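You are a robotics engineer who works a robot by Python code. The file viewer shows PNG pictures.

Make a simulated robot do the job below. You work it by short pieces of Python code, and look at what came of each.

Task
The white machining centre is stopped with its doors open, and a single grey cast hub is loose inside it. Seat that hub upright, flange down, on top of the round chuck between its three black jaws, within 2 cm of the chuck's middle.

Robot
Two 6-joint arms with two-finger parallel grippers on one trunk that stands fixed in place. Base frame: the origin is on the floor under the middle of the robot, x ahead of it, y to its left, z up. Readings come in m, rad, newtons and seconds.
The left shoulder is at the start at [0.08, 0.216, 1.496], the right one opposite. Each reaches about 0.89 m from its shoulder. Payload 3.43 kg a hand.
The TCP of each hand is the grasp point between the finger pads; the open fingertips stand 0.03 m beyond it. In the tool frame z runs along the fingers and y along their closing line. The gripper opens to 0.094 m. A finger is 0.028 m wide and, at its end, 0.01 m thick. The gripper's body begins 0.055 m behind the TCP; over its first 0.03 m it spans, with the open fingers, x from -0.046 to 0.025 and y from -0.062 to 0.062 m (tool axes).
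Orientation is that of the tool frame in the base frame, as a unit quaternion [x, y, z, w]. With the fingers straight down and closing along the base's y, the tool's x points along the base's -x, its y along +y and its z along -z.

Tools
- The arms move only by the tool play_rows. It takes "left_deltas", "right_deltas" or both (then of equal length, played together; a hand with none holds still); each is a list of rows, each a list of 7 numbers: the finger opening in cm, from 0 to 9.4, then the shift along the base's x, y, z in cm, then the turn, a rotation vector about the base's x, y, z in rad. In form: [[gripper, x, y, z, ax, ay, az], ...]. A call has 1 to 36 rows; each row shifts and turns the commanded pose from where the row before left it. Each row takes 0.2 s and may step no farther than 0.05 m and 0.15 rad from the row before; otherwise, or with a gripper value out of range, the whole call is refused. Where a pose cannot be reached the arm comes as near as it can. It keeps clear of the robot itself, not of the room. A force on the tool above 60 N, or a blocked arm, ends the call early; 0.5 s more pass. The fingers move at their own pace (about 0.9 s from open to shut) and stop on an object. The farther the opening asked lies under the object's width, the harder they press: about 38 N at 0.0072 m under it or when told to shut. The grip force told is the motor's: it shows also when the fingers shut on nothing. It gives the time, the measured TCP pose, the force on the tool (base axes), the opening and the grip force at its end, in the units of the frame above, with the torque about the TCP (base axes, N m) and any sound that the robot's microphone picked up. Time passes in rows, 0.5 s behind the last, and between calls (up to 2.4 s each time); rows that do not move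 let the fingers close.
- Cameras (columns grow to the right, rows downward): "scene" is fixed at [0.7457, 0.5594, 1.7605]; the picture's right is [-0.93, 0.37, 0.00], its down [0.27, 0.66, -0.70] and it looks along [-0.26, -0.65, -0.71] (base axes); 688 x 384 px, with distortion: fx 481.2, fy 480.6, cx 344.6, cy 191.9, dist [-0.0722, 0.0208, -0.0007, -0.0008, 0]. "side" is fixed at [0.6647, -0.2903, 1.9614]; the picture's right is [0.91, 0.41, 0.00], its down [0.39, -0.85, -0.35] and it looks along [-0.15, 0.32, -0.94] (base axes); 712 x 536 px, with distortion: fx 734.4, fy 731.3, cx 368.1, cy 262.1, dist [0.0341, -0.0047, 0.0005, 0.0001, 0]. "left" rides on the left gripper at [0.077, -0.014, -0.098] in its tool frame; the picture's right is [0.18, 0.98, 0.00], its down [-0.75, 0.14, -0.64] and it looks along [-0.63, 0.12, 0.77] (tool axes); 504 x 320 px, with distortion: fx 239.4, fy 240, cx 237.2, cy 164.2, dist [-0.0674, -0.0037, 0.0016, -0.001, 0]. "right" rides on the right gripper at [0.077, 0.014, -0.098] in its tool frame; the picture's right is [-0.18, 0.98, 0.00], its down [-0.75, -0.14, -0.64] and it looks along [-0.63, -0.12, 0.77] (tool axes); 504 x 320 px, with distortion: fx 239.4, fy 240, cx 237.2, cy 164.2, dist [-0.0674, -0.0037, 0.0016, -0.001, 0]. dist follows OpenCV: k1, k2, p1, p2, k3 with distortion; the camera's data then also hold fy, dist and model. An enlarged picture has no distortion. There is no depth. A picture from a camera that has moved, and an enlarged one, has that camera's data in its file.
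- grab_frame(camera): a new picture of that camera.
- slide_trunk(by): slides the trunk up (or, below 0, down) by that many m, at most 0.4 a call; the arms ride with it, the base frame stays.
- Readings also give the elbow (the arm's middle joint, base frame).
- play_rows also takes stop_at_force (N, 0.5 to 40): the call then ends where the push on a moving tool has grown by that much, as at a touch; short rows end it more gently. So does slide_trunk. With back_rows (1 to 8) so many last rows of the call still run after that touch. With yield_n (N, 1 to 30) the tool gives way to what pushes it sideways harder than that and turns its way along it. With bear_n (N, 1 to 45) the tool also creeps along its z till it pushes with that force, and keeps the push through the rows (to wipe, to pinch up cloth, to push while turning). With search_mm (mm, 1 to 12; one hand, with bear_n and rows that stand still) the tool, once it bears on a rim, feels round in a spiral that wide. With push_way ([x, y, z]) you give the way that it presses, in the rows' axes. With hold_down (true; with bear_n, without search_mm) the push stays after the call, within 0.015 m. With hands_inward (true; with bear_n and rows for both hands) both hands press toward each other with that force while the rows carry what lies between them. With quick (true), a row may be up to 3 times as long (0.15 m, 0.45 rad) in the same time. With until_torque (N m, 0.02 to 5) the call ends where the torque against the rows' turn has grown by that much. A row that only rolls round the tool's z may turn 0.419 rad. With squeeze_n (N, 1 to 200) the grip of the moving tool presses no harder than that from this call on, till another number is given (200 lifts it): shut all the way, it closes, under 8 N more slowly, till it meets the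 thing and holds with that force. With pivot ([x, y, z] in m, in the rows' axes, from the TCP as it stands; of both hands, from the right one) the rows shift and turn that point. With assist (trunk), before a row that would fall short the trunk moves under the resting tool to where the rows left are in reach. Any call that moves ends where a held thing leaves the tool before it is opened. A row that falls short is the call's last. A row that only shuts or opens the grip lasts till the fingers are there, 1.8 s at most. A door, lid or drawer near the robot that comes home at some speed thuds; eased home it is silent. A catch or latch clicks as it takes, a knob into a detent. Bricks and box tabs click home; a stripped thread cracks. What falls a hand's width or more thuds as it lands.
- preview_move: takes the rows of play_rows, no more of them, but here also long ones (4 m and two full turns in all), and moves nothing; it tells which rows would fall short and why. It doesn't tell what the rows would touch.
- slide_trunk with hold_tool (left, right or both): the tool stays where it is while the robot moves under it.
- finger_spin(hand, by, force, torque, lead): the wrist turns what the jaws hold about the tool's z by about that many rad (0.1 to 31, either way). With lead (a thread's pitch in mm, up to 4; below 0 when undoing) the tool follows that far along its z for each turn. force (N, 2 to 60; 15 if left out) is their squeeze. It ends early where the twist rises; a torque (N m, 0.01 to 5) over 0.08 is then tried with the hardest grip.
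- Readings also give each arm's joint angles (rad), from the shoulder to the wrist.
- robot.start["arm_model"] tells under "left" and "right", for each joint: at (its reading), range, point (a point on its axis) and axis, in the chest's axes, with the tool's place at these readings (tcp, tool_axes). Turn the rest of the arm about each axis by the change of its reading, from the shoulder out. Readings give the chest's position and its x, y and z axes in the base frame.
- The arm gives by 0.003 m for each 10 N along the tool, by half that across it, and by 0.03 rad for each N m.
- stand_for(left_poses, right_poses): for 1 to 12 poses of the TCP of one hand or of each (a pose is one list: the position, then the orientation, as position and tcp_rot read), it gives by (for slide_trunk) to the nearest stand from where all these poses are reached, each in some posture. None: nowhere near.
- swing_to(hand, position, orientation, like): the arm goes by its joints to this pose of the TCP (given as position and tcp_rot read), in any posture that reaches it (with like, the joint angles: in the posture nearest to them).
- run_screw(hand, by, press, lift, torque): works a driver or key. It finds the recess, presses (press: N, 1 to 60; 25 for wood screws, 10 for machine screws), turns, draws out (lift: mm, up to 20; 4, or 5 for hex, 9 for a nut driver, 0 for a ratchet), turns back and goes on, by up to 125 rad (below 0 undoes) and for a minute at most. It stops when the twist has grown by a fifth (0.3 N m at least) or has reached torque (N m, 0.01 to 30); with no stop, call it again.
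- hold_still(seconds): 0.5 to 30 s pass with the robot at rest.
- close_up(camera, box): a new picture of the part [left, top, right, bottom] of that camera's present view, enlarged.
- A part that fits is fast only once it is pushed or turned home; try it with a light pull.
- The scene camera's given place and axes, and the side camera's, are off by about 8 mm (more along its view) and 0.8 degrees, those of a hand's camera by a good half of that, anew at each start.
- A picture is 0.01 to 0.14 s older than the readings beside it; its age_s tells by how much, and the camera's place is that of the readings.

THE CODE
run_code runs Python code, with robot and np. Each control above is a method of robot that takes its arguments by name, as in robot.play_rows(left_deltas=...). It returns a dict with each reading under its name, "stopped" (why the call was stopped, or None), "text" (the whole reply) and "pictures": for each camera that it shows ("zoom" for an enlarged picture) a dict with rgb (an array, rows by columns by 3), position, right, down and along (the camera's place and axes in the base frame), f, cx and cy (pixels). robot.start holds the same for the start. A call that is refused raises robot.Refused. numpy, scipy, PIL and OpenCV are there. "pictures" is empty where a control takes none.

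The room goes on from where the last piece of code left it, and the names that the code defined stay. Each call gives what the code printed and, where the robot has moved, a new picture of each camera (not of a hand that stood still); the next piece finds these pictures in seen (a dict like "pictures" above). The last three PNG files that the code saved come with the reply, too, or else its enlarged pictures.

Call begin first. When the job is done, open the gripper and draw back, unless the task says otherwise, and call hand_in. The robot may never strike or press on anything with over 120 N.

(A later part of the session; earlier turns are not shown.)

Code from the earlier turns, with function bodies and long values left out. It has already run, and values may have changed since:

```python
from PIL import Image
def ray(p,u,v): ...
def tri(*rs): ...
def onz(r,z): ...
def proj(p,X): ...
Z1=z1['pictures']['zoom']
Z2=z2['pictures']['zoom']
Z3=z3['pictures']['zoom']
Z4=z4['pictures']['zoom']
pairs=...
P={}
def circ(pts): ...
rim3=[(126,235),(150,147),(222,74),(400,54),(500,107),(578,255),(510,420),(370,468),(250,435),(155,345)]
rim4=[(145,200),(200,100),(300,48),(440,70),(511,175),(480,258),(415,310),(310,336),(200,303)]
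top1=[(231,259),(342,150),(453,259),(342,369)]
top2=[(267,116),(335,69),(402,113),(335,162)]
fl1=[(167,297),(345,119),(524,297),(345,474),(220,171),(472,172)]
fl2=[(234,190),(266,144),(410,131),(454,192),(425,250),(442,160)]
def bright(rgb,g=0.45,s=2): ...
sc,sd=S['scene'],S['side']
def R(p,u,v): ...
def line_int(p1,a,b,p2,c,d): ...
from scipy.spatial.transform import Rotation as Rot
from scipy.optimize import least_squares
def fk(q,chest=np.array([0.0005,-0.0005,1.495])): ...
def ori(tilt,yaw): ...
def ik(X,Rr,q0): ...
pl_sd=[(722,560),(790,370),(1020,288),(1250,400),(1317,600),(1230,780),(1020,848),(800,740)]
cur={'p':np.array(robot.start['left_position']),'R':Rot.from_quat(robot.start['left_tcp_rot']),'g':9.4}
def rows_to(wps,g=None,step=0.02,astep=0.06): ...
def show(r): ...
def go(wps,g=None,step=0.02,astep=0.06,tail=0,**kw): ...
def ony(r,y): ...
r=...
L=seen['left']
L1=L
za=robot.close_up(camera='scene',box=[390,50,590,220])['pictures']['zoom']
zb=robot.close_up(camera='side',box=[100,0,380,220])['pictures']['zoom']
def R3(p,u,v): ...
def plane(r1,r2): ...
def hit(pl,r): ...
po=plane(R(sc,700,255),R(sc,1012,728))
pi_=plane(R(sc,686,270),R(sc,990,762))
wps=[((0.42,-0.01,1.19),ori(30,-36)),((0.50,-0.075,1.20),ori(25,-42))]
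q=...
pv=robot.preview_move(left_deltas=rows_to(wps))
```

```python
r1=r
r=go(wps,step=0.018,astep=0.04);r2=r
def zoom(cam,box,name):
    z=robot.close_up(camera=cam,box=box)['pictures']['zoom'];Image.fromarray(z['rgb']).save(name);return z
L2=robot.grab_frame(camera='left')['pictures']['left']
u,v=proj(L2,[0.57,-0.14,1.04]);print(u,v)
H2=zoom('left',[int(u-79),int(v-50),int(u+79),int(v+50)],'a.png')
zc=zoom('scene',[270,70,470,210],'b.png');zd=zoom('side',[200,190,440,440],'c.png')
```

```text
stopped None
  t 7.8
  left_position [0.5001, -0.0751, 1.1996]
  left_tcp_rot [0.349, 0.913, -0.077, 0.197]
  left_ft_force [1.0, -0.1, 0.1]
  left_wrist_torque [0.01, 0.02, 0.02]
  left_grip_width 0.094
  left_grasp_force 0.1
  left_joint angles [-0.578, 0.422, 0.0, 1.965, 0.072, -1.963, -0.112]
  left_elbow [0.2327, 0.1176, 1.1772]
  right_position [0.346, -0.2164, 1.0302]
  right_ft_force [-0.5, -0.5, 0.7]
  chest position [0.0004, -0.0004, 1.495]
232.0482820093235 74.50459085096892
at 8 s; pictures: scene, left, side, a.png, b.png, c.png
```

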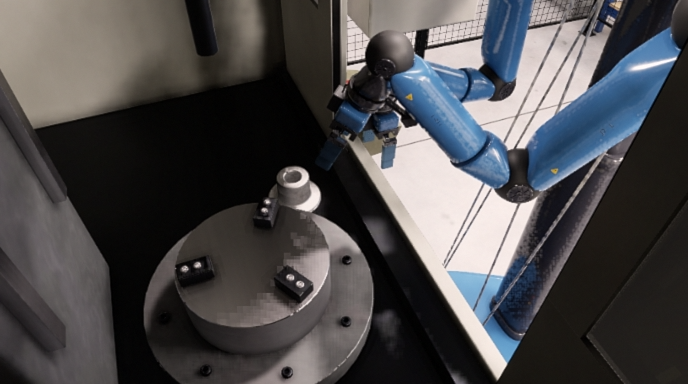

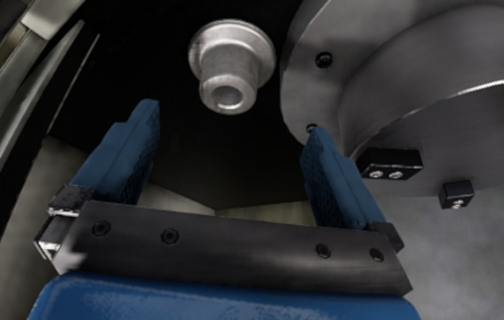

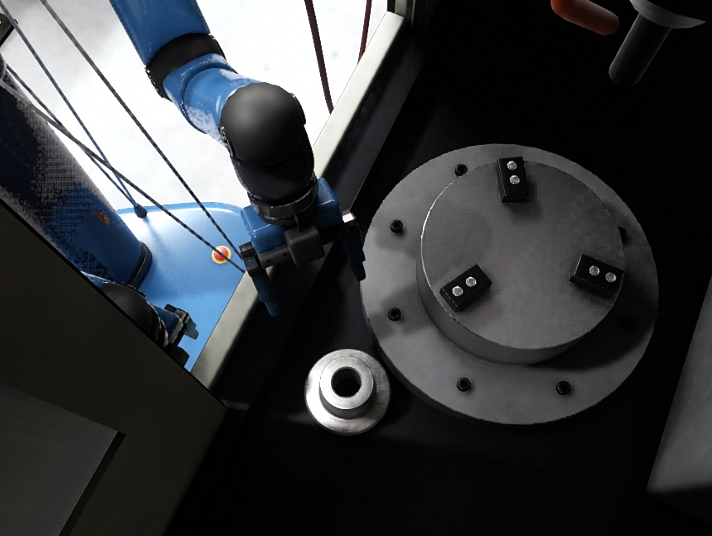

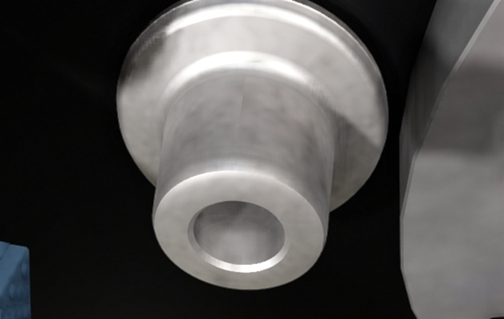

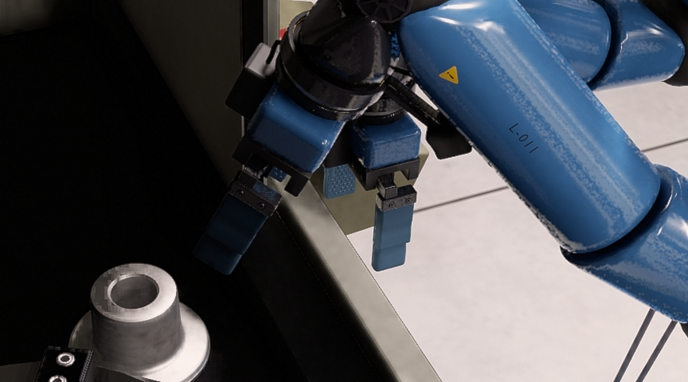

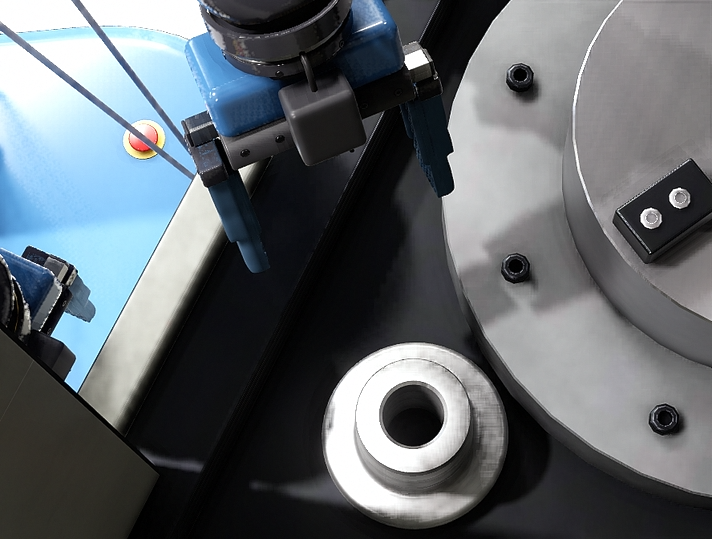

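```python
J2=zoom('left',[340,125,498,225],'a.png')
B2=zoom('left',[250,45,408,145],'b.png')
F2=zoom('left',[110,70,360,228],'c.png')
for k in P: print(k,np.round(proj(J2,P[k]-[0,0,0.02])))
```

```text
A_out [115. 146.]
A_in [172. 149.]
B_out [1064.   10.]
B_in [887.  53.]
C_out [357. 242.]
C_in [366. 230.]
at 8 s; pictures: a.png, b.png, c.png
```

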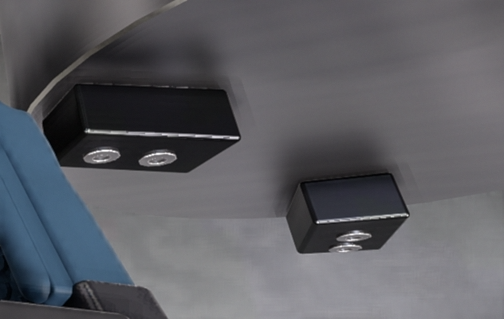

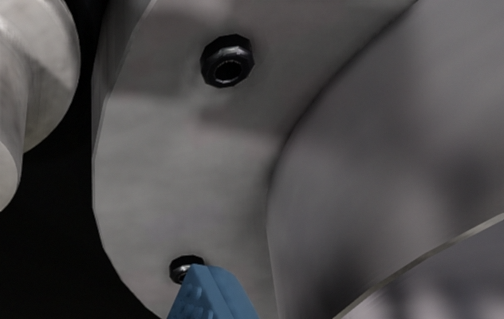

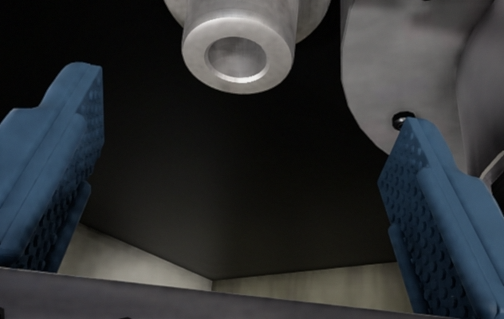

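```python
def TP(r,hand='left'): return np.array(r[hand+'_position']),Rot.from_quat(r[hand+'_tcp_rot'])
T1,T2=TP(r1),TP(r2);TR=TP(r2,'right')
def tp(T,x): return T[0]+T[1].apply(x)
def px3(u,v): return ((u+.5)/3-.5,(v+.5)/3-.5)
def px2(u,v): return ((u+.5)/2-.5,(v+.5)/2-.5)
# obs: (camera, picture, tool pose or None, point name or fixed xyz, uv, sigma px)
obs=[('side',Z1,None,'hub',(342,259),1.5),('scene',Z2,None,'hub',(335,114),1.5),('left',H2,T2,'hub',(240,234),2),('left',L1,T1,'hub',px3(611,482),1)]
for k,(a,b) in pairs.items(): obs+=[('side',Z3,None,k,a,1.5),('scene',Z4,None,k,b,1.5)]
for k,a in {'A_out':(101,158),'A_in':(158,160),'C_in':(353,238),'C_out':(345,250)}.items(): obs.append(('left',J2,T2,k,a,2))
obs+=[('side',zd,None,'b2',(515,266),2),('left',B2,T2,'b2',(228,70),2),('left',L1,T1,'b2',px3(797,453),1),
      ('side',zd,None,'b1',(519,75),2),('left',L1,T1,'b1',px3(1017,382),1),('scene',Z4,None,'b1',(552,172),2),
      ('side',Z3,None,'b0',(213,63),2),('left',L1,T1,'b0',px3(1295,403),1),('scene',Z4,None,'b0',(549,318),2)]
obs+=[('scene',za,None,tp(T1,[0,0.057,0.03]),(184,332),3),('scene',za,None,tp(TR,[0,0.057,0.03]),(111,266),3),('scene',zc,None,tp(T2,[0,0.057,0.03]),(211,265),3),
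      ('side',zb,None,tp(T1,[-0.013,-0.052,0.03]),(299,505),4),('side',zb,None,tp(T1,[-0.013,0.052,0.03]),(482,408),4),
      ('side',zd,None,tp(T2,[-0.013,-0.052,0.03]),(260,271),4),('side',zd,None,tp(T2,[-0.013,0.052,0.03]),(446,195),4),
      ('left',F2,T2,tp(T2,[0.013,-0.047,0.03]),(101,66),4),('left',F2,T2,tp(T2,[-0.013,-0.047,0.03]),(104,143),4),
      ('left',F2,T2,tp(T2,[0.013,0.047,0.03]),(410,118),4),('left',F2,T2,tp(T2,[-0.013,0.047,0.03]),(378,180),4)]
init={'hub':np.array([0.57,-0.14,1.07]),'b2':np.array([0.6,-0.02,1.06]),'b1':np.array([0.55,0.1,1.06]),'b0':np.array([0.6,0.2,1.06])};init.update(P)
CI={'side':0,'scene':1,'left':2}
def corr(cam,p,T,x):
    d=x[6*CI[cam]:6*CI[cam]+6];dt,dr=d[:3],d[3:]
    if T is not None: dt,dr=T[1].apply(dt),T[1].apply(dr)
    Rr=Rot.from_rotvec(dr);q=dict(p);q['position']=np.array(p['position'])+dt
    for k in('right','down','along'): q[k]=Rr.apply(np.array(p[k]))
    return q
def BA():
    names=list(init)
    def res(x):
        out=[]
        for cam,p,T,pt,uv,s in obs:
            X=x[18+3*names.index(pt):][:3] if isinstance(pt,str) else pt
            out+=list((np.array(proj(corr(cam,p,T,x),X))-uv)/s)
        sig=np.array([.008]*3+[.012]*3+[.008]*3+[.012]*3+[.004]*3+[.007]*3)
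        return np.r_[out,x[:18]/sig]
    s=least_squares(res,np.r_[np.zeros(18),np.concatenate([init[k] for k in names])],loss='soft_l1',x_scale=0.01)
    Q={k:s.x[18+3*i:21+3*i] for i,k in enumerate(names)}
    print(s.x[:18].reshape(3,6).round(4));print(s.fun[:-18].reshape(-1,2).round(1).tolist())
    for k in Q: print(k,Q[k].round(4))
    print('chuck',np.mean([Q[k] for k in pairs],axis=0).round(4))
    return s.x,Q
xc,Q=BA()
```

```text
[[ 0.0004  0.0003  0.0052 -0.0135 -0.0102 -0.0017]
 [-0.      0.0038 -0.0039  0.0078  0.0003  0.0029]
 [ 0.0036 -0.0009 -0.0008 -0.0016 -0.0028  0.0002]]
[[0.1, -0.1], [-0.2, -0.0], [-0.3, -0.6], [-0.1, 1.1], [-0.3, 0.2], [-0.5, -0.4], [-0.0, 0.2], [0.0, -0.1], [-0.0, -0.0], [-0.0, 0.0], [-0.1, -0.1], [-0.1, 0.0], [0.3, -0.3], [0.3, 0.0], [0.2, -0.0], [0.3, 0.0], [0.5, -0.2], [0.2, -0.0], [-0.1, 0.0], [-0.4, -0.0], [0.0, 0.3], [-0.1, -0.3], [0.6, 1.0], [-0.3, 0.2], [0.3, 0.2], [-0.1, 0.1], [0.0, 0.9], [0.5, 0.3], [0.4, 0.0], [0.2, 0.6], [0.7, -0.0], [-0.2, 0.1], [0.2, -0.5], [-0.1, -0.7], [0.1, -0.1], [-0.4, -0.3], [0.3, 0.3], [0.1, -0.7], [-1.1, 0.0], [-0.2, 0.2]]
hub [ 0.5755 -0.1472  1.0629]
b2 [ 0.5922 -0.0381  1.048 ]
b1 [0.544  0.0777 1.0465]
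b0 [0.5923 0.1932 1.046 ]
A_out [ 0.6563 -0.0121  1.1533]
A_in [0.6664 0.0053 1.153 ]
B_out [0.6568 0.1681 1.1525]
B_in [0.6666 0.1508 1.1529]
C_out [0.8127 0.0779 1.1531]
C_in [0.793  0.0779 1.1528]
chuck [0.7086 0.078  1.1529]
at 8 s; pictures: none, as the robot has not moved
```

```python
cZ1,cZ3,csd,czd=[corr('side',p,None,xc) for p in(Z1,Z3,sd,zd)];cZ2,cZ4,csc=[corr('scene',p,None,xc) for p in(Z2,Z4,sc)];cH2=corr('left',H2,T2,xc);cJ2=corr('left',J2,T2,xc)
print('top',circ([onz(ray(cZ1,*p),1.063) for p in top1]),circ([onz(ray(cZ2,*p),1.063) for p in top2]))
flh=[(117,105),(135,45),(190,2),(350,35),(387,120),(365,178),(135,165)]
for z in (0.995,1.0,1.005,1.01,1.015): print('flange',z,circ([onz(ray(cZ1,*p),z) for p in fl1]),circ([onz(ray(cZ2,*p),z) for p in fl2]),circ([onz(ray(cH2,*p),z) for p in flh]))
for z in (1.12,1.125,1.13,1.135): print('chuck',z,circ([onz(ray(cZ3,*p),z) for p in rim3]),circ([onz(ray(cZ4,*p),z) for p in rim4]))
for z in (1.03,1.035,1.04,1.045): print('plate',z,circ([onz(R(csd,*p),z) for p in pl_sd]))
print('jaw C top corners',tri(ray(cJ2,315,222),ray(cZ3,484,256)),tri(ray(cJ2,409,214),ray(cZ3,484,256)))
print('jawC bottom',tri(ray(cJ2,300,183),ray(cZ3,456,318)))
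print('tool tip',tri(R(csc,414,100),R(csd,1250,148)))
print('door',tri(R(csc,665,296),R(csd,457,820)))
hub=Q['hub'].copy()
Rg=ori(27,-55)
G=np.array([hub[0],hub[1],1.046])
wps=[(G+[0,0,0.085],Rg)]
q=r['left_joint angles']
for X,Rr in wps+[(G,Rg),(G+[0,0,0.18],Rg),((0.7086,0.078,1.22),ori(27,-20))]:
    q,e=ik(np.array(X),Rr,q);print(q.round(2),fk(q)[2][3].round(3),fk(q)[2][5].round(3))
print('cam at grasp',G+Rg.apply([0.10,-0.014,-0.11]))
```

```text
top (array([ 0.5753, -0.1471]), np.float64(0.0329), np.float64(0.0002)) (array([ 0.5756, -0.1469]), np.float64(0.0331), np.float64(0.0))
flange 0.995 (array([ 0.5742, -0.1461]), np.float64(0.0568), np.float64(0.0003)) (array([ 0.5733, -0.1565]), np.float64(0.0577), np.float64(0.0008)) (array([ 0.5828, -0.1541]), np.float64(0.0591), np.float64(0.0014))
flange 1.0 (array([ 0.5746, -0.1469]), np.float64(0.0565), np.float64(0.0003)) (array([ 0.5744, -0.1517]), np.float64(0.0573), np.float64(0.0008)) (array([ 0.5794, -0.1514]), np.float64(0.058), np.float64(0.0014))
flange 1.005 (array([ 0.5751, -0.1476]), np.float64(0.0562), np.float64(0.0003)) (array([ 0.5755, -0.147 ]), np.float64(0.0569), np.float64(0.0008)) (array([ 0.576 , -0.1486]), np.float64(0.0568), np.float64(0.0014))
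flange 1.01 (array([ 0.5756, -0.1484]), np.float64(0.0559), np.float64(0.0003)) (array([ 0.5767, -0.1423]), np.float64(0.0566), np.float64(0.0008)) (array([ 0.5726, -0.1458]), np.float64(0.0557), np.float64(0.0013))
flange 1.015 (array([ 0.5761, -0.1491]), np.float64(0.0556), np.float64(0.0003)) (array([ 0.5778, -0.1376]), np.float64(0.0562), np.float64(0.0008)) (array([ 0.5692, -0.143 ]), np.float64(0.0546), np.float64(0.0013))
chuck 1.12 (array([0.7093, 0.0824]), np.float64(0.1243), np.float64(0.001)) (array([0.7084, 0.0729]), np.float64(0.1239), np.float64(0.0043))
chuck 1.125 (array([0.709 , 0.0802]), np.float64(0.1236), np.float64(0.001)) (array([0.7087, 0.0768]), np.float64(0.1229), np.float64(0.0043))
chuck 1.13 (array([0.7088, 0.078 ]), np.float64(0.1229), np.float64(0.001)) (array([0.709 , 0.0806]), np.float64(0.1219), np.float64(0.0043))
chuck 1.135 (array([0.7085, 0.0758]), np.float64(0.1221), np.float64(0.001)) (array([0.7093, 0.0845]), np.float64(0.121), np.float64(0.0042))
plate 1.03 (array([0.7087, 0.0822]), np.float64(0.1997), np.float64(0.0015))
plate 1.035 (array([0.7084, 0.0802]), np.float64(0.1986), np.float64(0.0015))
plate 1.04 (array([0.7082, 0.0782]), np.float64(0.1976), np.float64(0.0015))
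plate 1.045 (array([0.708 , 0.0762]), np.float64(0.1965), np.float64(0.0015))
jaw C top corners (array([0.77297829, 0.07556165, 1.15522112]), [0.013591540096204205, 0.013591540096204157]) (array([0.77374881, 0.09356428, 1.14903492]), [0.000105567393098004, 0.00010556739309799571])
jawC bottom (array([0.77392616, 0.06245243, 1.13052301]), [0.00026459096564220345, 0.0002645909656419892])
tool tip (array([0.70934048, 0.0783305 , 1.49950268]), [0.00022782940541821097, 0.00022782940541824477])
door (array([ 0.45312444, -0.23525917,  1.03488425]), [0.0012448323815033616, 0.0012448323815033543])
[-0.57  0.56  0.    1.46  0.17 -1.58 -0.34] [0.269 0.093 1.208] [ 0.522 -0.071  1.314]
[-0.57  0.51  0.    1.28  0.18 -1.35 -0.39] [0.255 0.102 1.196] [ 0.522 -0.071  1.229]
[-0.57  0.68  0.    1.57  0.18 -1.81 -0.3 ] [0.296 0.076 1.237] [ 0.522 -0.071  1.409]
[-0.19  0.73  0.    1.45  0.07 -1.72 -0.13] [0.345 0.164 1.25 ] [0.621 0.11  1.403]
cam at grasp [ 0.48423953 -0.04138153  1.09861167]
at 8 s; pictures: none, as the robot has not moved
```

```python
Rg=ori(22,-55)
wps=[(G+[0,0,0.075],Rg)]
print(robot.preview_move(left_deltas=rows_to(wps))['text'])
r=go(wps,step=0.012,astep=0.03,tail=1);r3=r;T3=TP(r3)
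L3=robot.grab_frame(camera='left')['pictures']['left']
u,v=proj(corr('left',L3,T3,xc),hub);print(u,v)
H3=zoom('left',[int(u-110),int(v-85),int(u+110),int(v+55)],'a.png')
print(proj(corr('left',H3,T3,xc),hub))
ze=zoom('scene',[220,90,380,230],'b.png')
```

```text
every row is in reach
stopped None
  t 10.5
  left_position [0.5754, -0.1478, 1.1212]
  left_tcp_rot [0.455, 0.869, -0.086, 0.173]
  left_ft_force [-0.1, 0.1, -0.3]
  left_wrist_torque [0.0, 0.0, -0.02]
  left_grip_width 0.094
  left_grasp_force 0.0
  left_joint angles [-0.59, 0.602, 0.0, 1.382, 0.129, -1.616, -0.342]
  left_elbow [0.2757, 0.0859, 1.2187]
  right_position [0.346, -0.2166, 1.0301]
  right_ft_force [-0.6, -0.4, 0.3]
  chest position [0.0005, -0.0006, 1.495]
243.25693437233699 82.54895572721361
Traceback (most recent call last):
  File "code16", line 8, in <module>
    H3=zoom('left',[int(u-110),int(v-85),int(u+110),int(v+55)],'a.png')
  File "code12", line 5, in zoom
    z=robot.close_up(camera=cam,box=box)['pictures']['zoom'];Image.fromarray(z['rgb']).save(name);return z
      ~~~~~~~~~~~~~~^^^^^^^^^^^^^^^^^^^^
Refused: -2 is not a number from 0 to 320
at 11 s; pictures: scene, left, side
```

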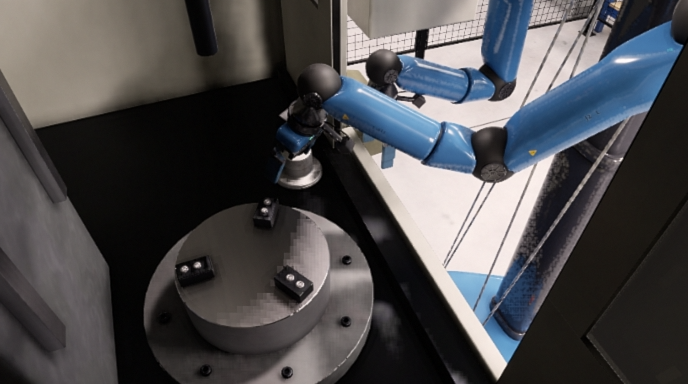

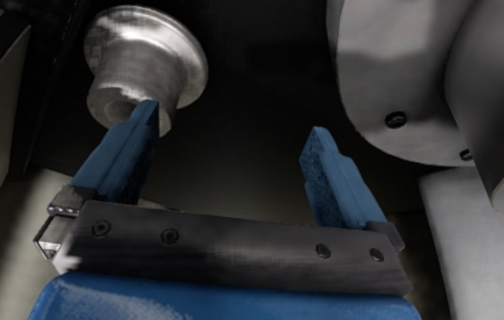

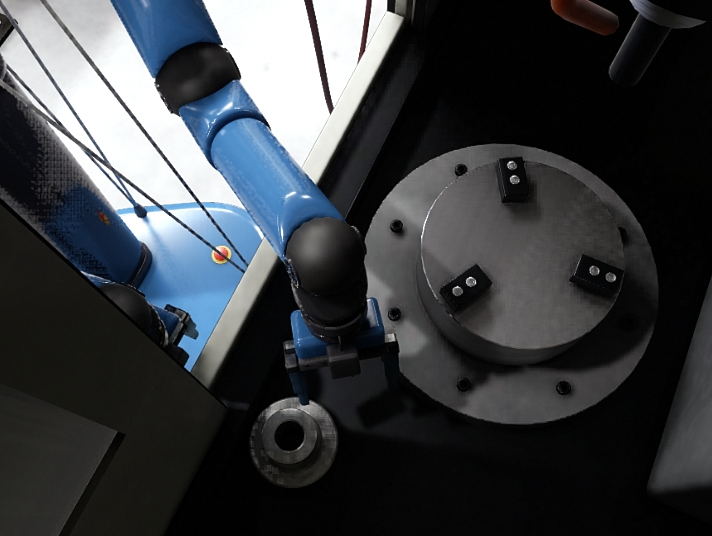

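```python
print(r3['text'])
z5=zoom('side',[225,375,365,505],'a.png')
h=robot.hold_still(seconds=2);print(h['text'])
z6=zoom('side',[225,375,365,505],'b.png')
print(np.abs(z5['rgb'].astype(int)-z6['rgb']).mean())
T3=TP(h)
H3=zoom('left',[30,0,266,150],'c.png')
```

```text
t: 10.5
left_position: [0.5754, -0.1478, 1.1212]
left_tcp_rot: [0.455, 0.869, -0.086, 0.173]
left_ft_force: [-0.1, 0.1, -0.3]
left_wrist_torque: [0.0, 0.0, -0.02]
left_grip_width: 0.094
left_grasp_force: 0.0
left_joint angles: [-0.59, 0.602, 0.0, 1.382, 0.129, -1.616, -0.342]
left_elbow: [0.2757, 0.0859, 1.2187]
right_position: [0.346, -0.2166, 1.0301]
right_tcp_rot: [0.0, 1.0, -0.001, 0.0]
right_ft_force: [-0.6, -0.4, 0.3]
right_wrist_torque: [0.02, 0.03, 0.0]
right_grip_width: 0.0938
right_grasp_force: 0.1
right_joint angles: [0.0, -0.204, 0.0, 2.213, 0.0, -2.009, 0.0]
right_elbow: [0.0403, -0.2159, 1.133]
left joints allow a turn about the tool's z of: [2.618, -3.316]
trunk travel left (down, up): [-0.827, 0.013]
chest position: [0.0005, -0.0006, 1.495]
chest axes: [[1.0, 0.0, -0.0001], [0.0, 1.0, 0.0001], [0.0001, -0.0001, 1.0]]
t: 12.8
left_position: [0.5755, -0.1476, 1.1212]
left_tcp_rot: [0.454, 0.87, -0.085, 0.173]
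left_ft_force: [0.2, -0.8, 0.8]
left_mean force: [0.07, 0.09, 0.06]
left_wrist_torque: [-0.04, -0.01, -0.02]
left_grip_width: 0.094
left_grasp_force: 0.0
left_joint angles: [-0.59, 0.6, 0.0, 1.384, 0.129, -1.616, -0.342]
left_elbow: [0.2759, 0.0857, 1.2185]
right_position: [0.3461, -0.2166, 1.0301]
right_tcp_rot: [0.0, 1.0, -0.001, 0.0]
right_ft_force: [0.1, -0.6, 0.5]
right_mean force: [0.03, -0.09, 0.12]
right_wrist_torque: [0.0, 0.0, 0.01]
right_grip_width: 0.0938
right_grasp_force: 0.0
right_joint angles: [0.0, -0.204, 0.0, 2.213, 0.0, -2.009, 0.0]
right_elbow: [0.0403, -0.2159, 1.133]
trunk travel left (down, up): [-0.827, 0.013]
chest position: [0.0006, -0.0006, 1.495]
chest axes: [[1.0, 0.0, -0.0002], [0.0, 1.0, 0.0001], [0.0002, -0.0001, 1.0]]
9.35400207069549
at 13 s; pictures: scene, side, a.png, b.png, c.png
```

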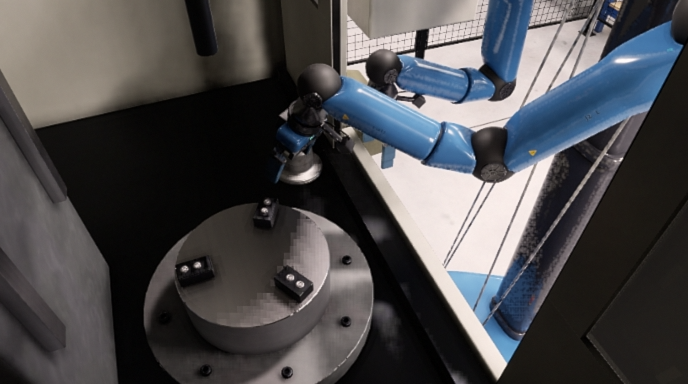

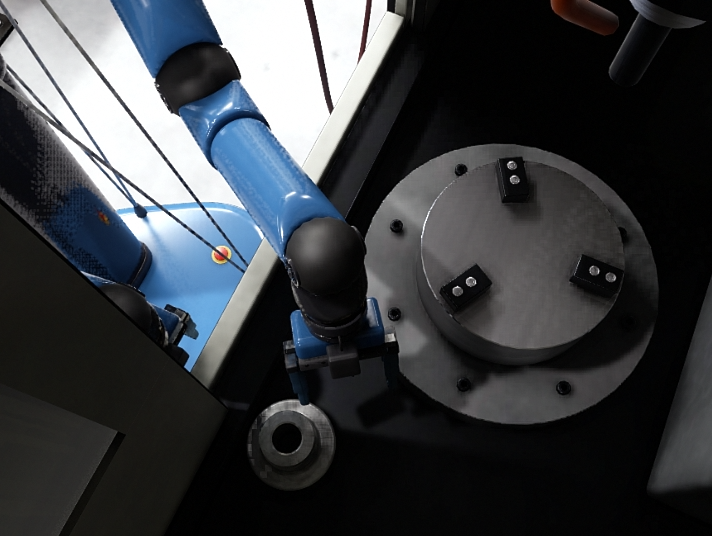

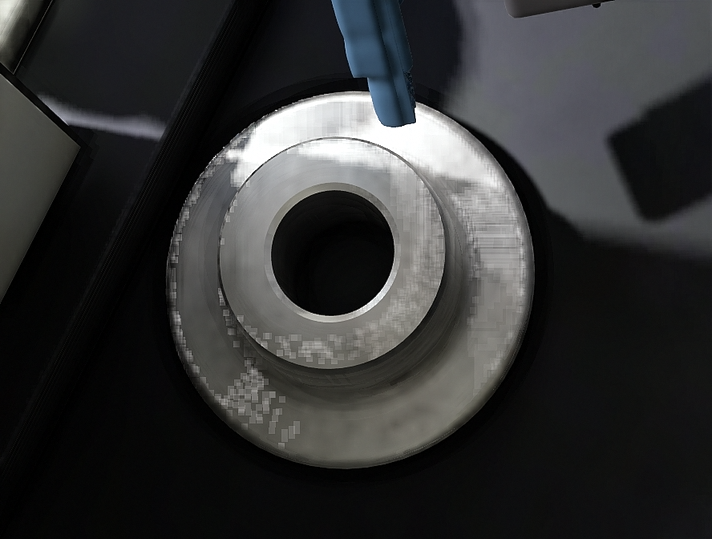

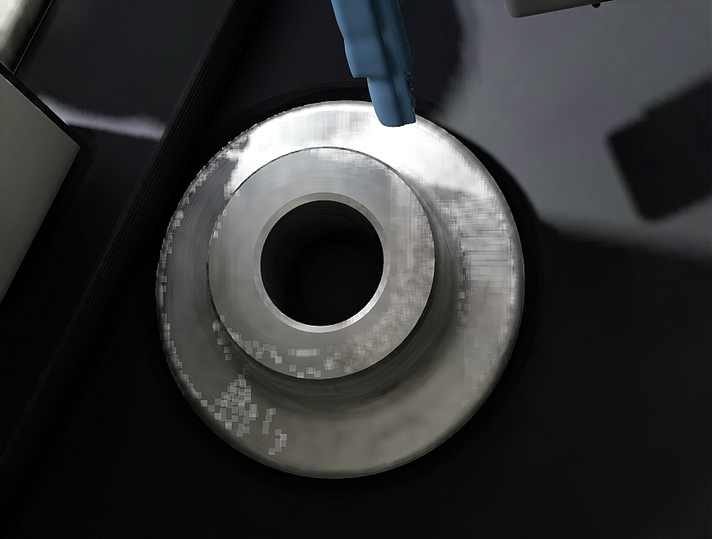

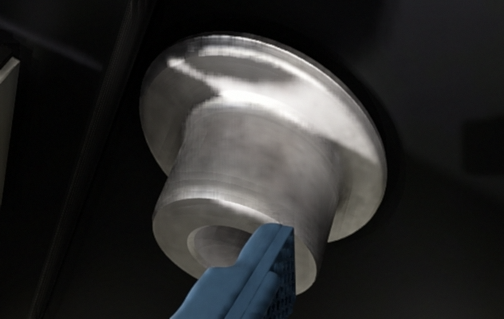

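```python
h=robot.hold_still(seconds=3);T3=TP(h)
z7=zoom('side',[225,375,365,505],'a.png')
print(np.abs(z7['rgb'].astype(int)-z6['rgb']).mean())
c7=corr('side',z7,None,xc)
print('top',onz(ray(c7,322,263),1.063), circ([onz(ray(c7,*p),1.005) for p in [(156,290),(340,100),(524,290),(340,477)]]))
cH3=corr('left',H3,T3,xc)
print('hand',circ([onz(ray(cH3,*p),1.063) for p in [(153,222),(165,203),(200,197),(255,211),(316,268),(175,262)]]))
ze=zoom('scene',[220,60,400,220],'b.png')
```

```text
0.8697303231813666
top [ 0.53830558 -0.23806445  1.063     ] (array([ 0.5382, -0.2383]), np.float64(0.0566), np.float64(0.0))
hand (array([ 0.5382, -0.2407]), np.float64(0.0328), np.float64(0.0006))
at 16 s; pictures: scene, side, a.png, b.png
```

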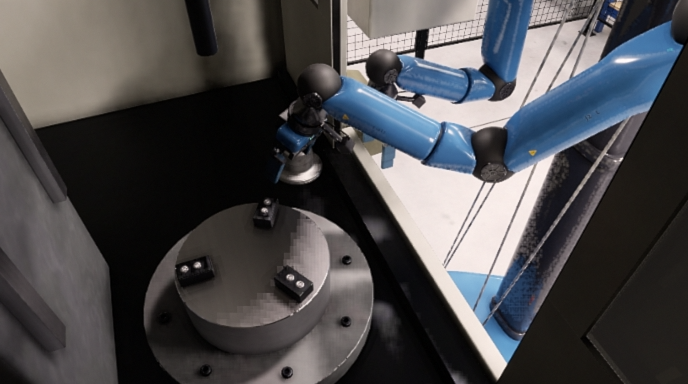

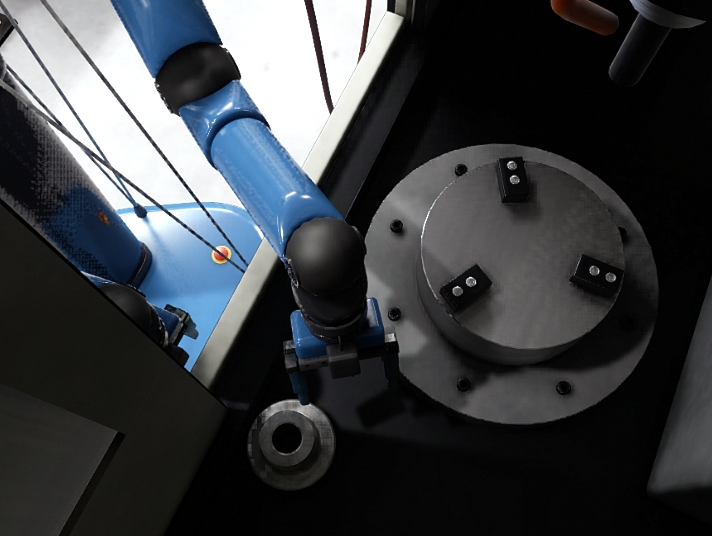

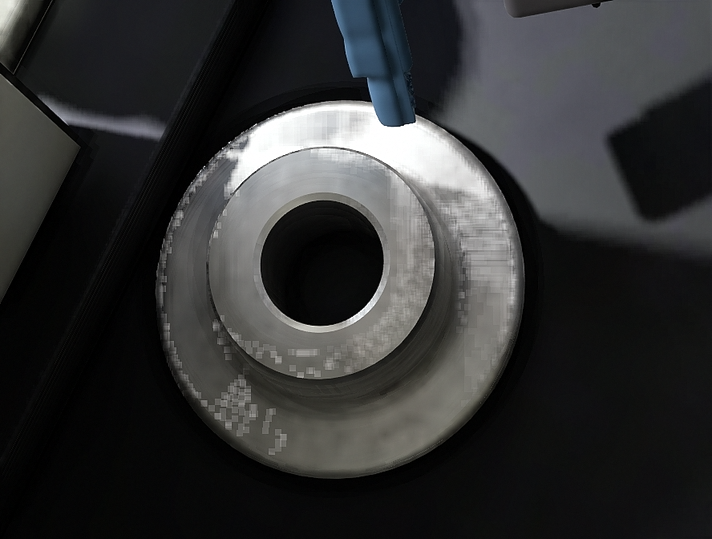

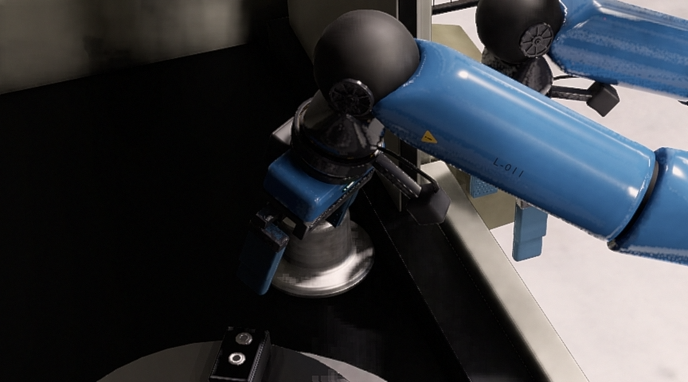

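```python
print('ledge',[onz(ray(c7,*p),z).round(3) for p in[(165,150),(60,400)] for z in(1.0,1.035)],'door',onz(ray(c7,82,148),1.035).round(3))
hub=np.array([0.5383,-0.2392,1.063])
Rg=ori(22,-90);G=np.array([hub[0],hub[1],1.046])
wps=[((0.565,-0.17,1.125),Rg),(G+[0,0,0.075],Rg)]
q=h['left_joint angles']
for X,Rr in wps+[(G,Rg),(G+[0,0,0.18],Rg),((0.62,-0.08,1.228),ori(22,-55)),((0.7086,0.078,1.228),ori(22,-20))]:
    q,e=ik(np.array(X),Rr,q);print(q.round(2),fk(q)[2][3].round(3),fk(q)[2][5].round(3))
pv=robot.preview_move(left_deltas=rows_to(wps+[(G,Rg)]))['text'];print(pv)
if 'every row is in reach' in pv:
    r=go(wps,step=0.01,astep=0.045,tail=1);T4=TP(r)
    H4=zoom('left',[125,0,361,150],'a.png')
    print(proj(corr('left',H4,T4,xc),hub))
    z8=zoom('side',[190,330,390,505],'b.png')
```

```text
ledge [array([ 0.469, -0.224,  1.   ]), array([ 0.476, -0.226,  1.035]), array([ 0.475, -0.304,  1.   ]), array([ 0.482, -0.304,  1.035])] door [ 0.453 -0.236  1.035]
[-0.57  0.7   0.    1.21  0.32 -1.69 -0.93] [0.302 0.074 1.243] [ 0.565 -0.093  1.315]
[-0.69  0.77  0.    1.08  0.29 -1.6  -0.84] [0.295 0.038 1.26 ] [ 0.538 -0.162  1.311]
[-0.69  0.75  0.    0.87  0.3  -1.38 -0.9 ] [0.292 0.041 1.256] [ 0.538 -0.162  1.236]
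[-0.69  0.87  0.    1.23  0.3  -1.83 -0.76] [0.312 0.024 1.289] [ 0.538 -0.162  1.416]
[-0.44  0.75  0.    1.48  0.2  -1.88 -0.43] [0.328 0.099 1.254] [ 0.576 -0.017  1.418]
[-0.2   0.8   0.    1.38  0.06 -1.8  -0.13] [0.36  0.159 1.268] [0.637 0.104 1.418]
every row is in reach
stopped None
  t 20.7
  left_position [0.5398, -0.2388, 1.1217]
  left_tcp_rot [0.692, 0.696, -0.135, 0.131]
  left_ft_force [0.4, -0.2, -1.5]
  left_wrist_torque [0.03, -0.02, 0.01]
  left_grip_width 0.094
  left_grasp_force 0.1
  left_joint angles [-0.688, 0.773, 0.0, 1.07, 0.293, -1.599, -0.834]
  left_elbow [0.297, 0.0363, 1.2612]
  right_position [0.346, -0.2168, 1.0301]
  right_ft_force [0.1, -0.3, -0.4]
  chest position [0.0004, -0.0009, 1.495]
(np.float64(246.24885710882313), np.float64(185.60876198739425))
at 21 s; pictures: scene, left, side, a.png, b.png
```

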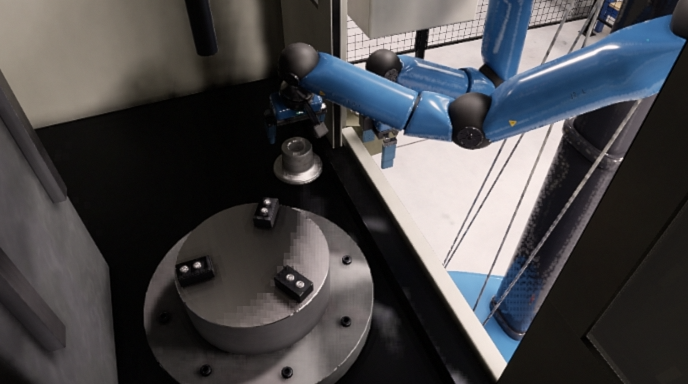

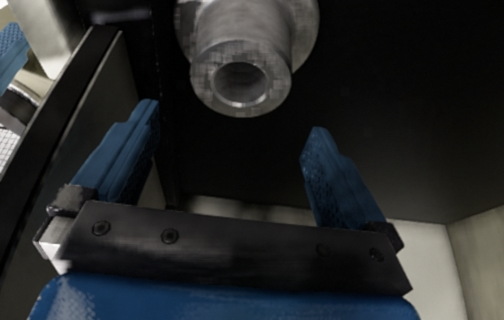

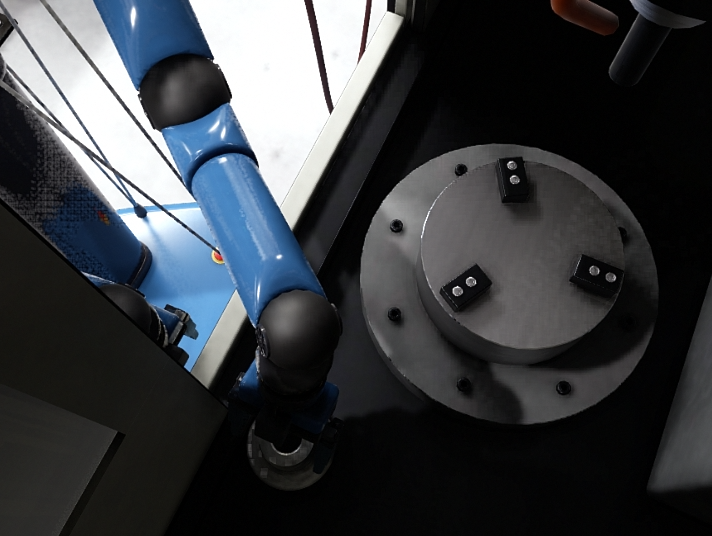

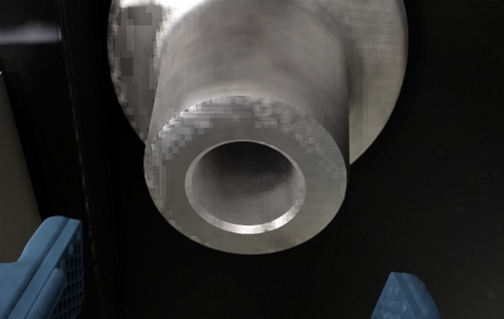

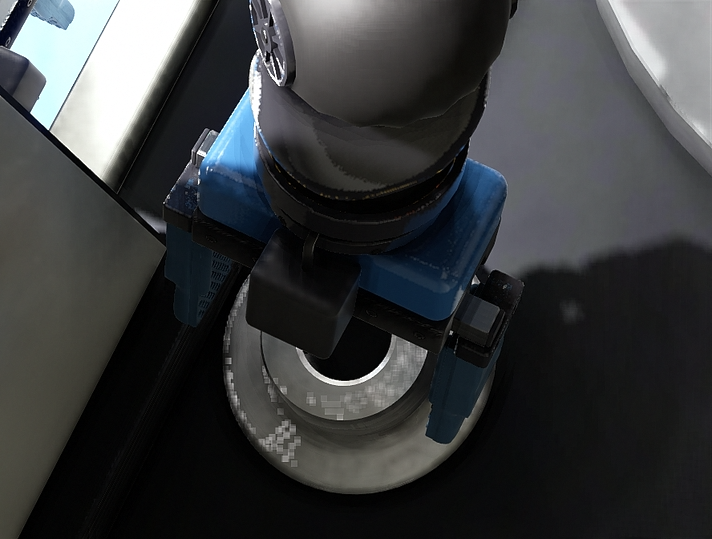

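```python
cH4=corr('left',H4,T4,xc)
print(circ([onz(ray(cH4,*p),1.063) for p in [(144,172),(175,117),(235,96),(310,122),(347,185),(305,240),(250,254),(175,228)]]))
r=go([(cur['p'],Rg)],g=8.6,tail=2)
G=np.array([0.5390,-0.2398,1.046])
r=go([(G+[0,0,0.035],Rg)],step=0.005,stop_at_force=5,tail=1)
```

```text
(array([ 0.5379, -0.2411]), np.float64(0.0329), np.float64(0.0008))
stopped None
  t 21.3
  left_position [0.5404, -0.2391, 1.1224]
  left_tcp_rot [0.695, 0.693, -0.135, 0.134]
  left_ft_force [-0.1, 0.6, -0.3]
  left_mean force [-0.16, -0.1, -0.16]
  left_wrist_torque [0.02, -0.02, -0.03]
  left_grip_width 0.0859
  left_grasp_force 0.0
  left_joint angles [-0.688, 0.771, 0.0, 1.075, 0.293, -1.595, -0.845]
  left_elbow [0.2931, 0.0406, 1.2633]
  right_position [0.3461, -0.2167, 1.0301]
  right_ft_force [-0.3, 0.3, 0.8]
  chest position [0.0005, -0.0008, 1.495]
stopped None
  t 23.5
  left_position [0.5386, -0.2395, 1.081]
  left_tcp_rot [0.695, 0.693, -0.135, 0.134]
  left_ft_force [0.6, 0.9, -0.5]
  left_wrist_torque [0.02, -0.01, 0.02]
  left_grip_width 0.0859
  left_grasp_force 0.0
  left_joint angles [-0.689, 0.756, 0.0, 0.976, 0.295, -1.484, -0.876]
  left_elbow [0.2944, 0.0408, 1.2559]
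  right_position [0.3462, -0.2166, 1.0301]
  right_ft_force [0.1, -0.1, -0.6]
  chest position [0.0007, -0.0007, 1.495]
at 24 s; pictures: scene, left, side
```

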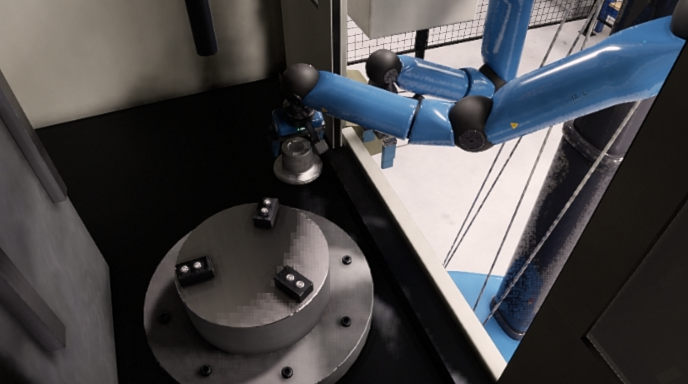

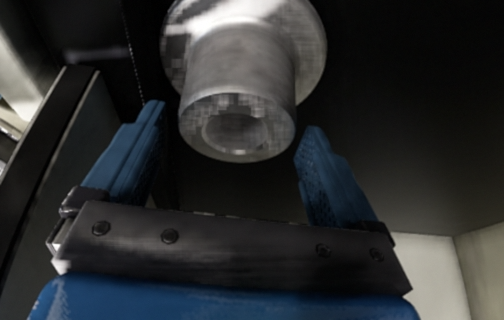

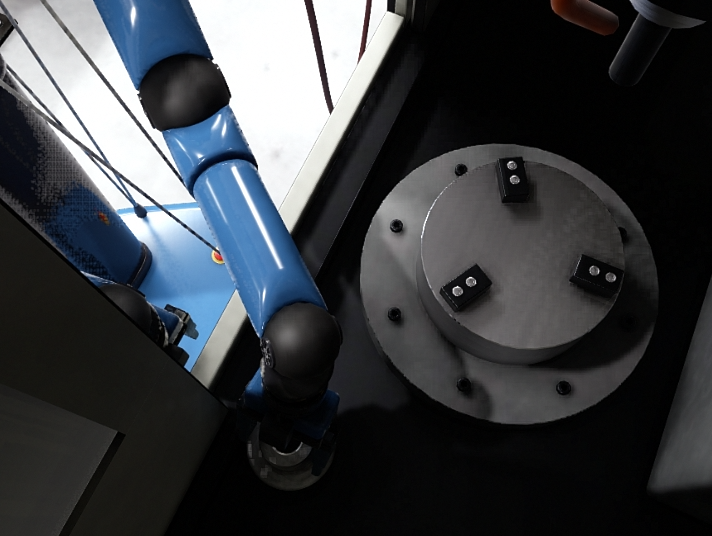

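```python
G=np.array([0.5388,-0.2402,1.046])
r=go([(G,Rg)],step=0.004,stop_at_force=5,tail=1);T5=TP(r)
z9=zoom('scene',[240,90,370,200],'a.png')
```

```text
stopped None
  t 25.7
  left_position [0.5377, -0.2401, 1.045]
  left_tcp_rot [0.693, 0.695, -0.132, 0.139]
  left_ft_force [-0.2, -0.1, 0.7]
  left_wrist_torque [0.04, -0.04, 0.02]
  left_grip_width 0.0859
  left_grasp_force 0.1
  left_joint angles [-0.695, 0.749, 0.0, 0.878, 0.293, -1.372, -0.895]
  left_elbow [0.2904, 0.043, 1.2545]
  right_position [0.3461, -0.2167, 1.0301]
  right_ft_force [0.4, 0.6, 0.5]
  chest position [0.0006, -0.0007, 1.495]
at 26 s; pictures: scene, left, side, a.png
```

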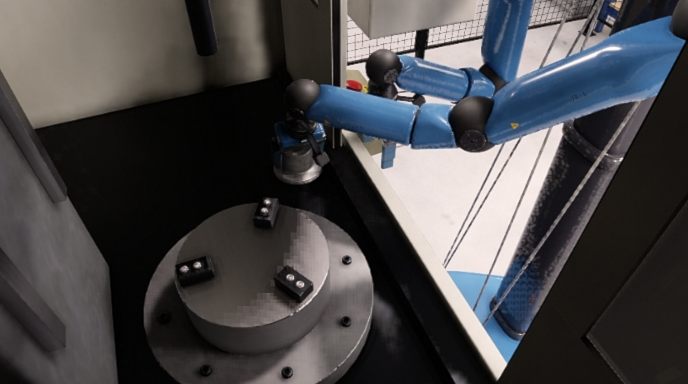

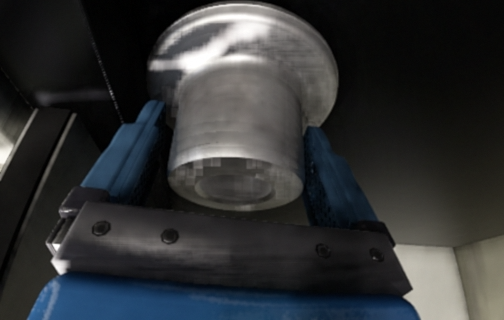

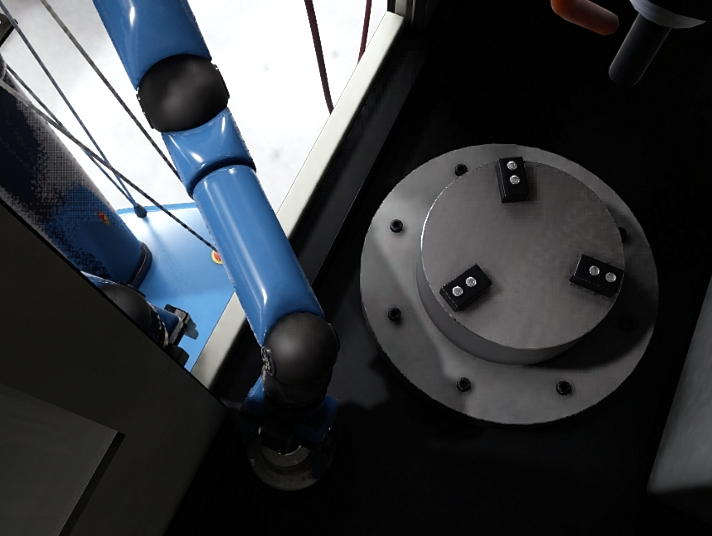

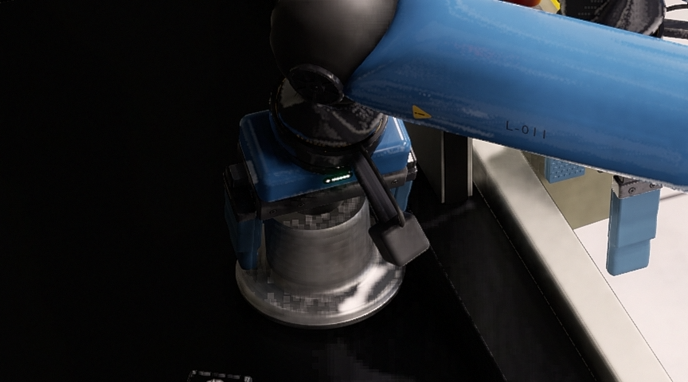

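```python
r=robot.play_rows(left_deltas=[[0,0,0,0,0,0,0]]*5);show(r);cur['g']=0.0
cur['p']=np.array(r['left_position']);cur['R']=Rot.from_quat(r['left_tcp_rot']);Tg=TP(r)
Lg=robot.grab_frame(camera='left')['pictures']['left']
if 0.055<r['left_grip_width']<0.078:
    r=go([(cur['p']+[0.001,0.002,0.022],cur['R'])],step=0.004,tail=4)
    Lh=robot.grab_frame(camera='left')['pictures']['left']
    Image.fromarray(np.hstack([Lg['rgb'],Lh['rgb']])).save('a.png')
    z9=zoom('scene',[240,90,370,200],'b.png')
```

```text
stopped None
  t 27.3
  left_position [0.5396, -0.2412, 1.0455]
  left_tcp_rot [0.693, 0.695, -0.133, 0.14]
  left_ft_force [2.0, -1.7, 0.9]
  left_mean force [0.98, -0.49, 0.44]
  left_wrist_torque [0.0, 0.0, 0.03]
  left_grip_width 0.0715
  left_grasp_force 38.5
  left_joint angles [-0.693, 0.749, 0.0, 0.878, 0.293, -1.374, -0.895]
  left_elbow [0.2893, 0.042, 1.2531]
  right_position [0.3464, -0.2167, 1.03]
  right_ft_force [-0.2, -0.8, -0.4]
  chest position [0.001, -0.0008, 1.495]
stopped None
  t 29.8
  left_position [0.541, -0.2392, 1.0662]
  left_tcp_rot [0.694, 0.694, -0.134, 0.138]
  left_ft_force [0.8, -0.5, -22.9]
  left_mean force [-0.24, 0.03, -22.88]
  left_wrist_torque [-0.05, 0.01, 0.0]
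  left_grip_width 0.0715
  left_grasp_force 37.9
  left_joint angles [-0.689, 0.742, 0.0, 0.958, 0.291, -1.445, -0.878]
  left_elbow [0.288, 0.043, 1.2518]
  right_position [0.3471, -0.2173, 1.0278]
  right_ft_force [0.2, 0.0, -0.8]
  chest position [0.0042, -0.0016, 1.4953]
at 30 s; pictures: scene, left, side, a.png, b.png
```

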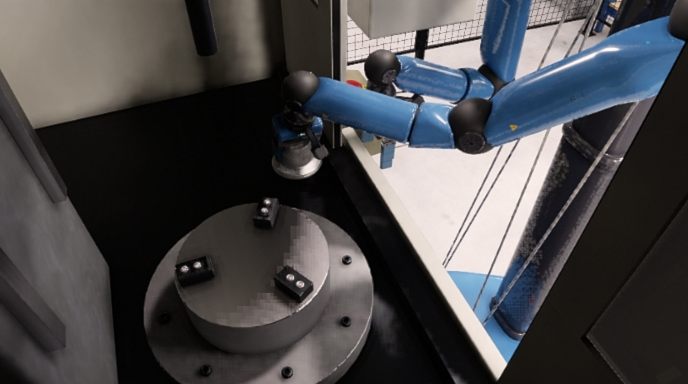

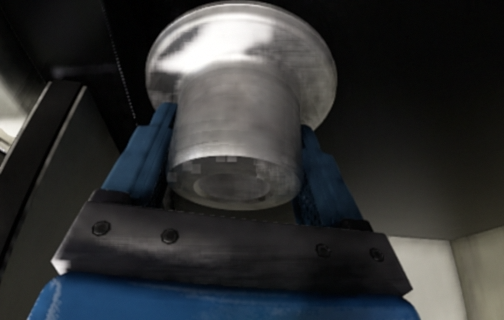

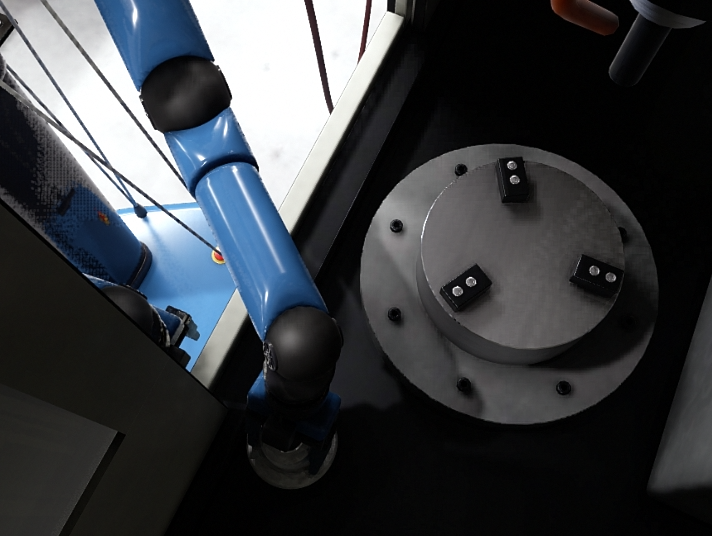

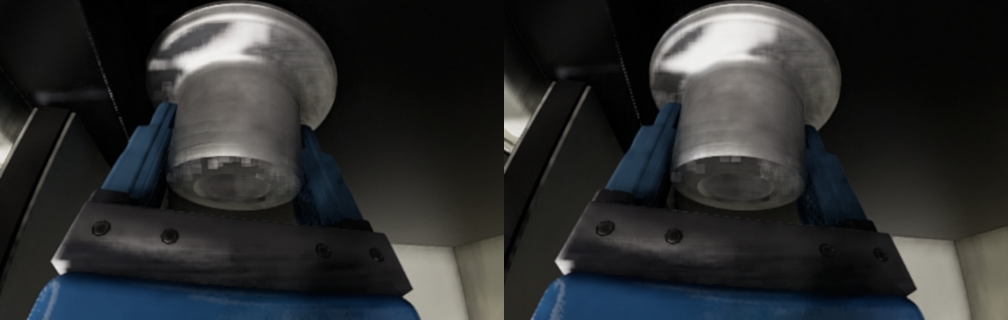

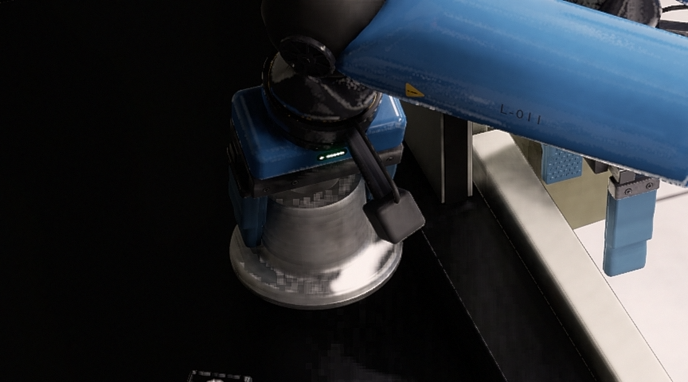

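```python
Rh=cur['R']
def yawed(a): return Rot.from_euler('z',a,degrees=True)*Rh
wps=[((0.553,-0.205,1.13),Rh),((0.585,-0.14,1.228),yawed(20))]
pv=robot.preview_move(left_deltas=rows_to(wps+[((0.7086,0.078,1.228),yawed(65))]))['text'];print(pv)
if 'every row is in reach' in pv:
    r=go(wps,step=0.008,astep=0.03,tail=3)
    z9=zoom('scene',[200,40,380,240],'b.png')
```

```text
every row is in reach
stopped None
  t 36.5
  left_position [0.5836, -0.1379, 1.2301]
  left_tcp_rot [0.56, 0.806, -0.11, 0.158]
  left_ft_force [-0.2, -0.4, -22.9]
  left_mean force [-0.2, 0.11, -22.6]
  left_wrist_torque [-0.06, -0.04, 0.02]
  left_grip_width 0.0715
  left_grasp_force 38.0
  left_joint angles [-0.536, 0.756, 0.0, 1.47, 0.255, -1.906, -0.559]
  left_elbow [0.3174, 0.0774, 1.2573]
  right_position [0.3471, -0.217, 1.0277]
  right_ft_force [-0.5, -0.2, 0.8]
  chest position [0.0031, -0.0002, 1.4952]
at 36 s; pictures: scene, left, side, b.png
```

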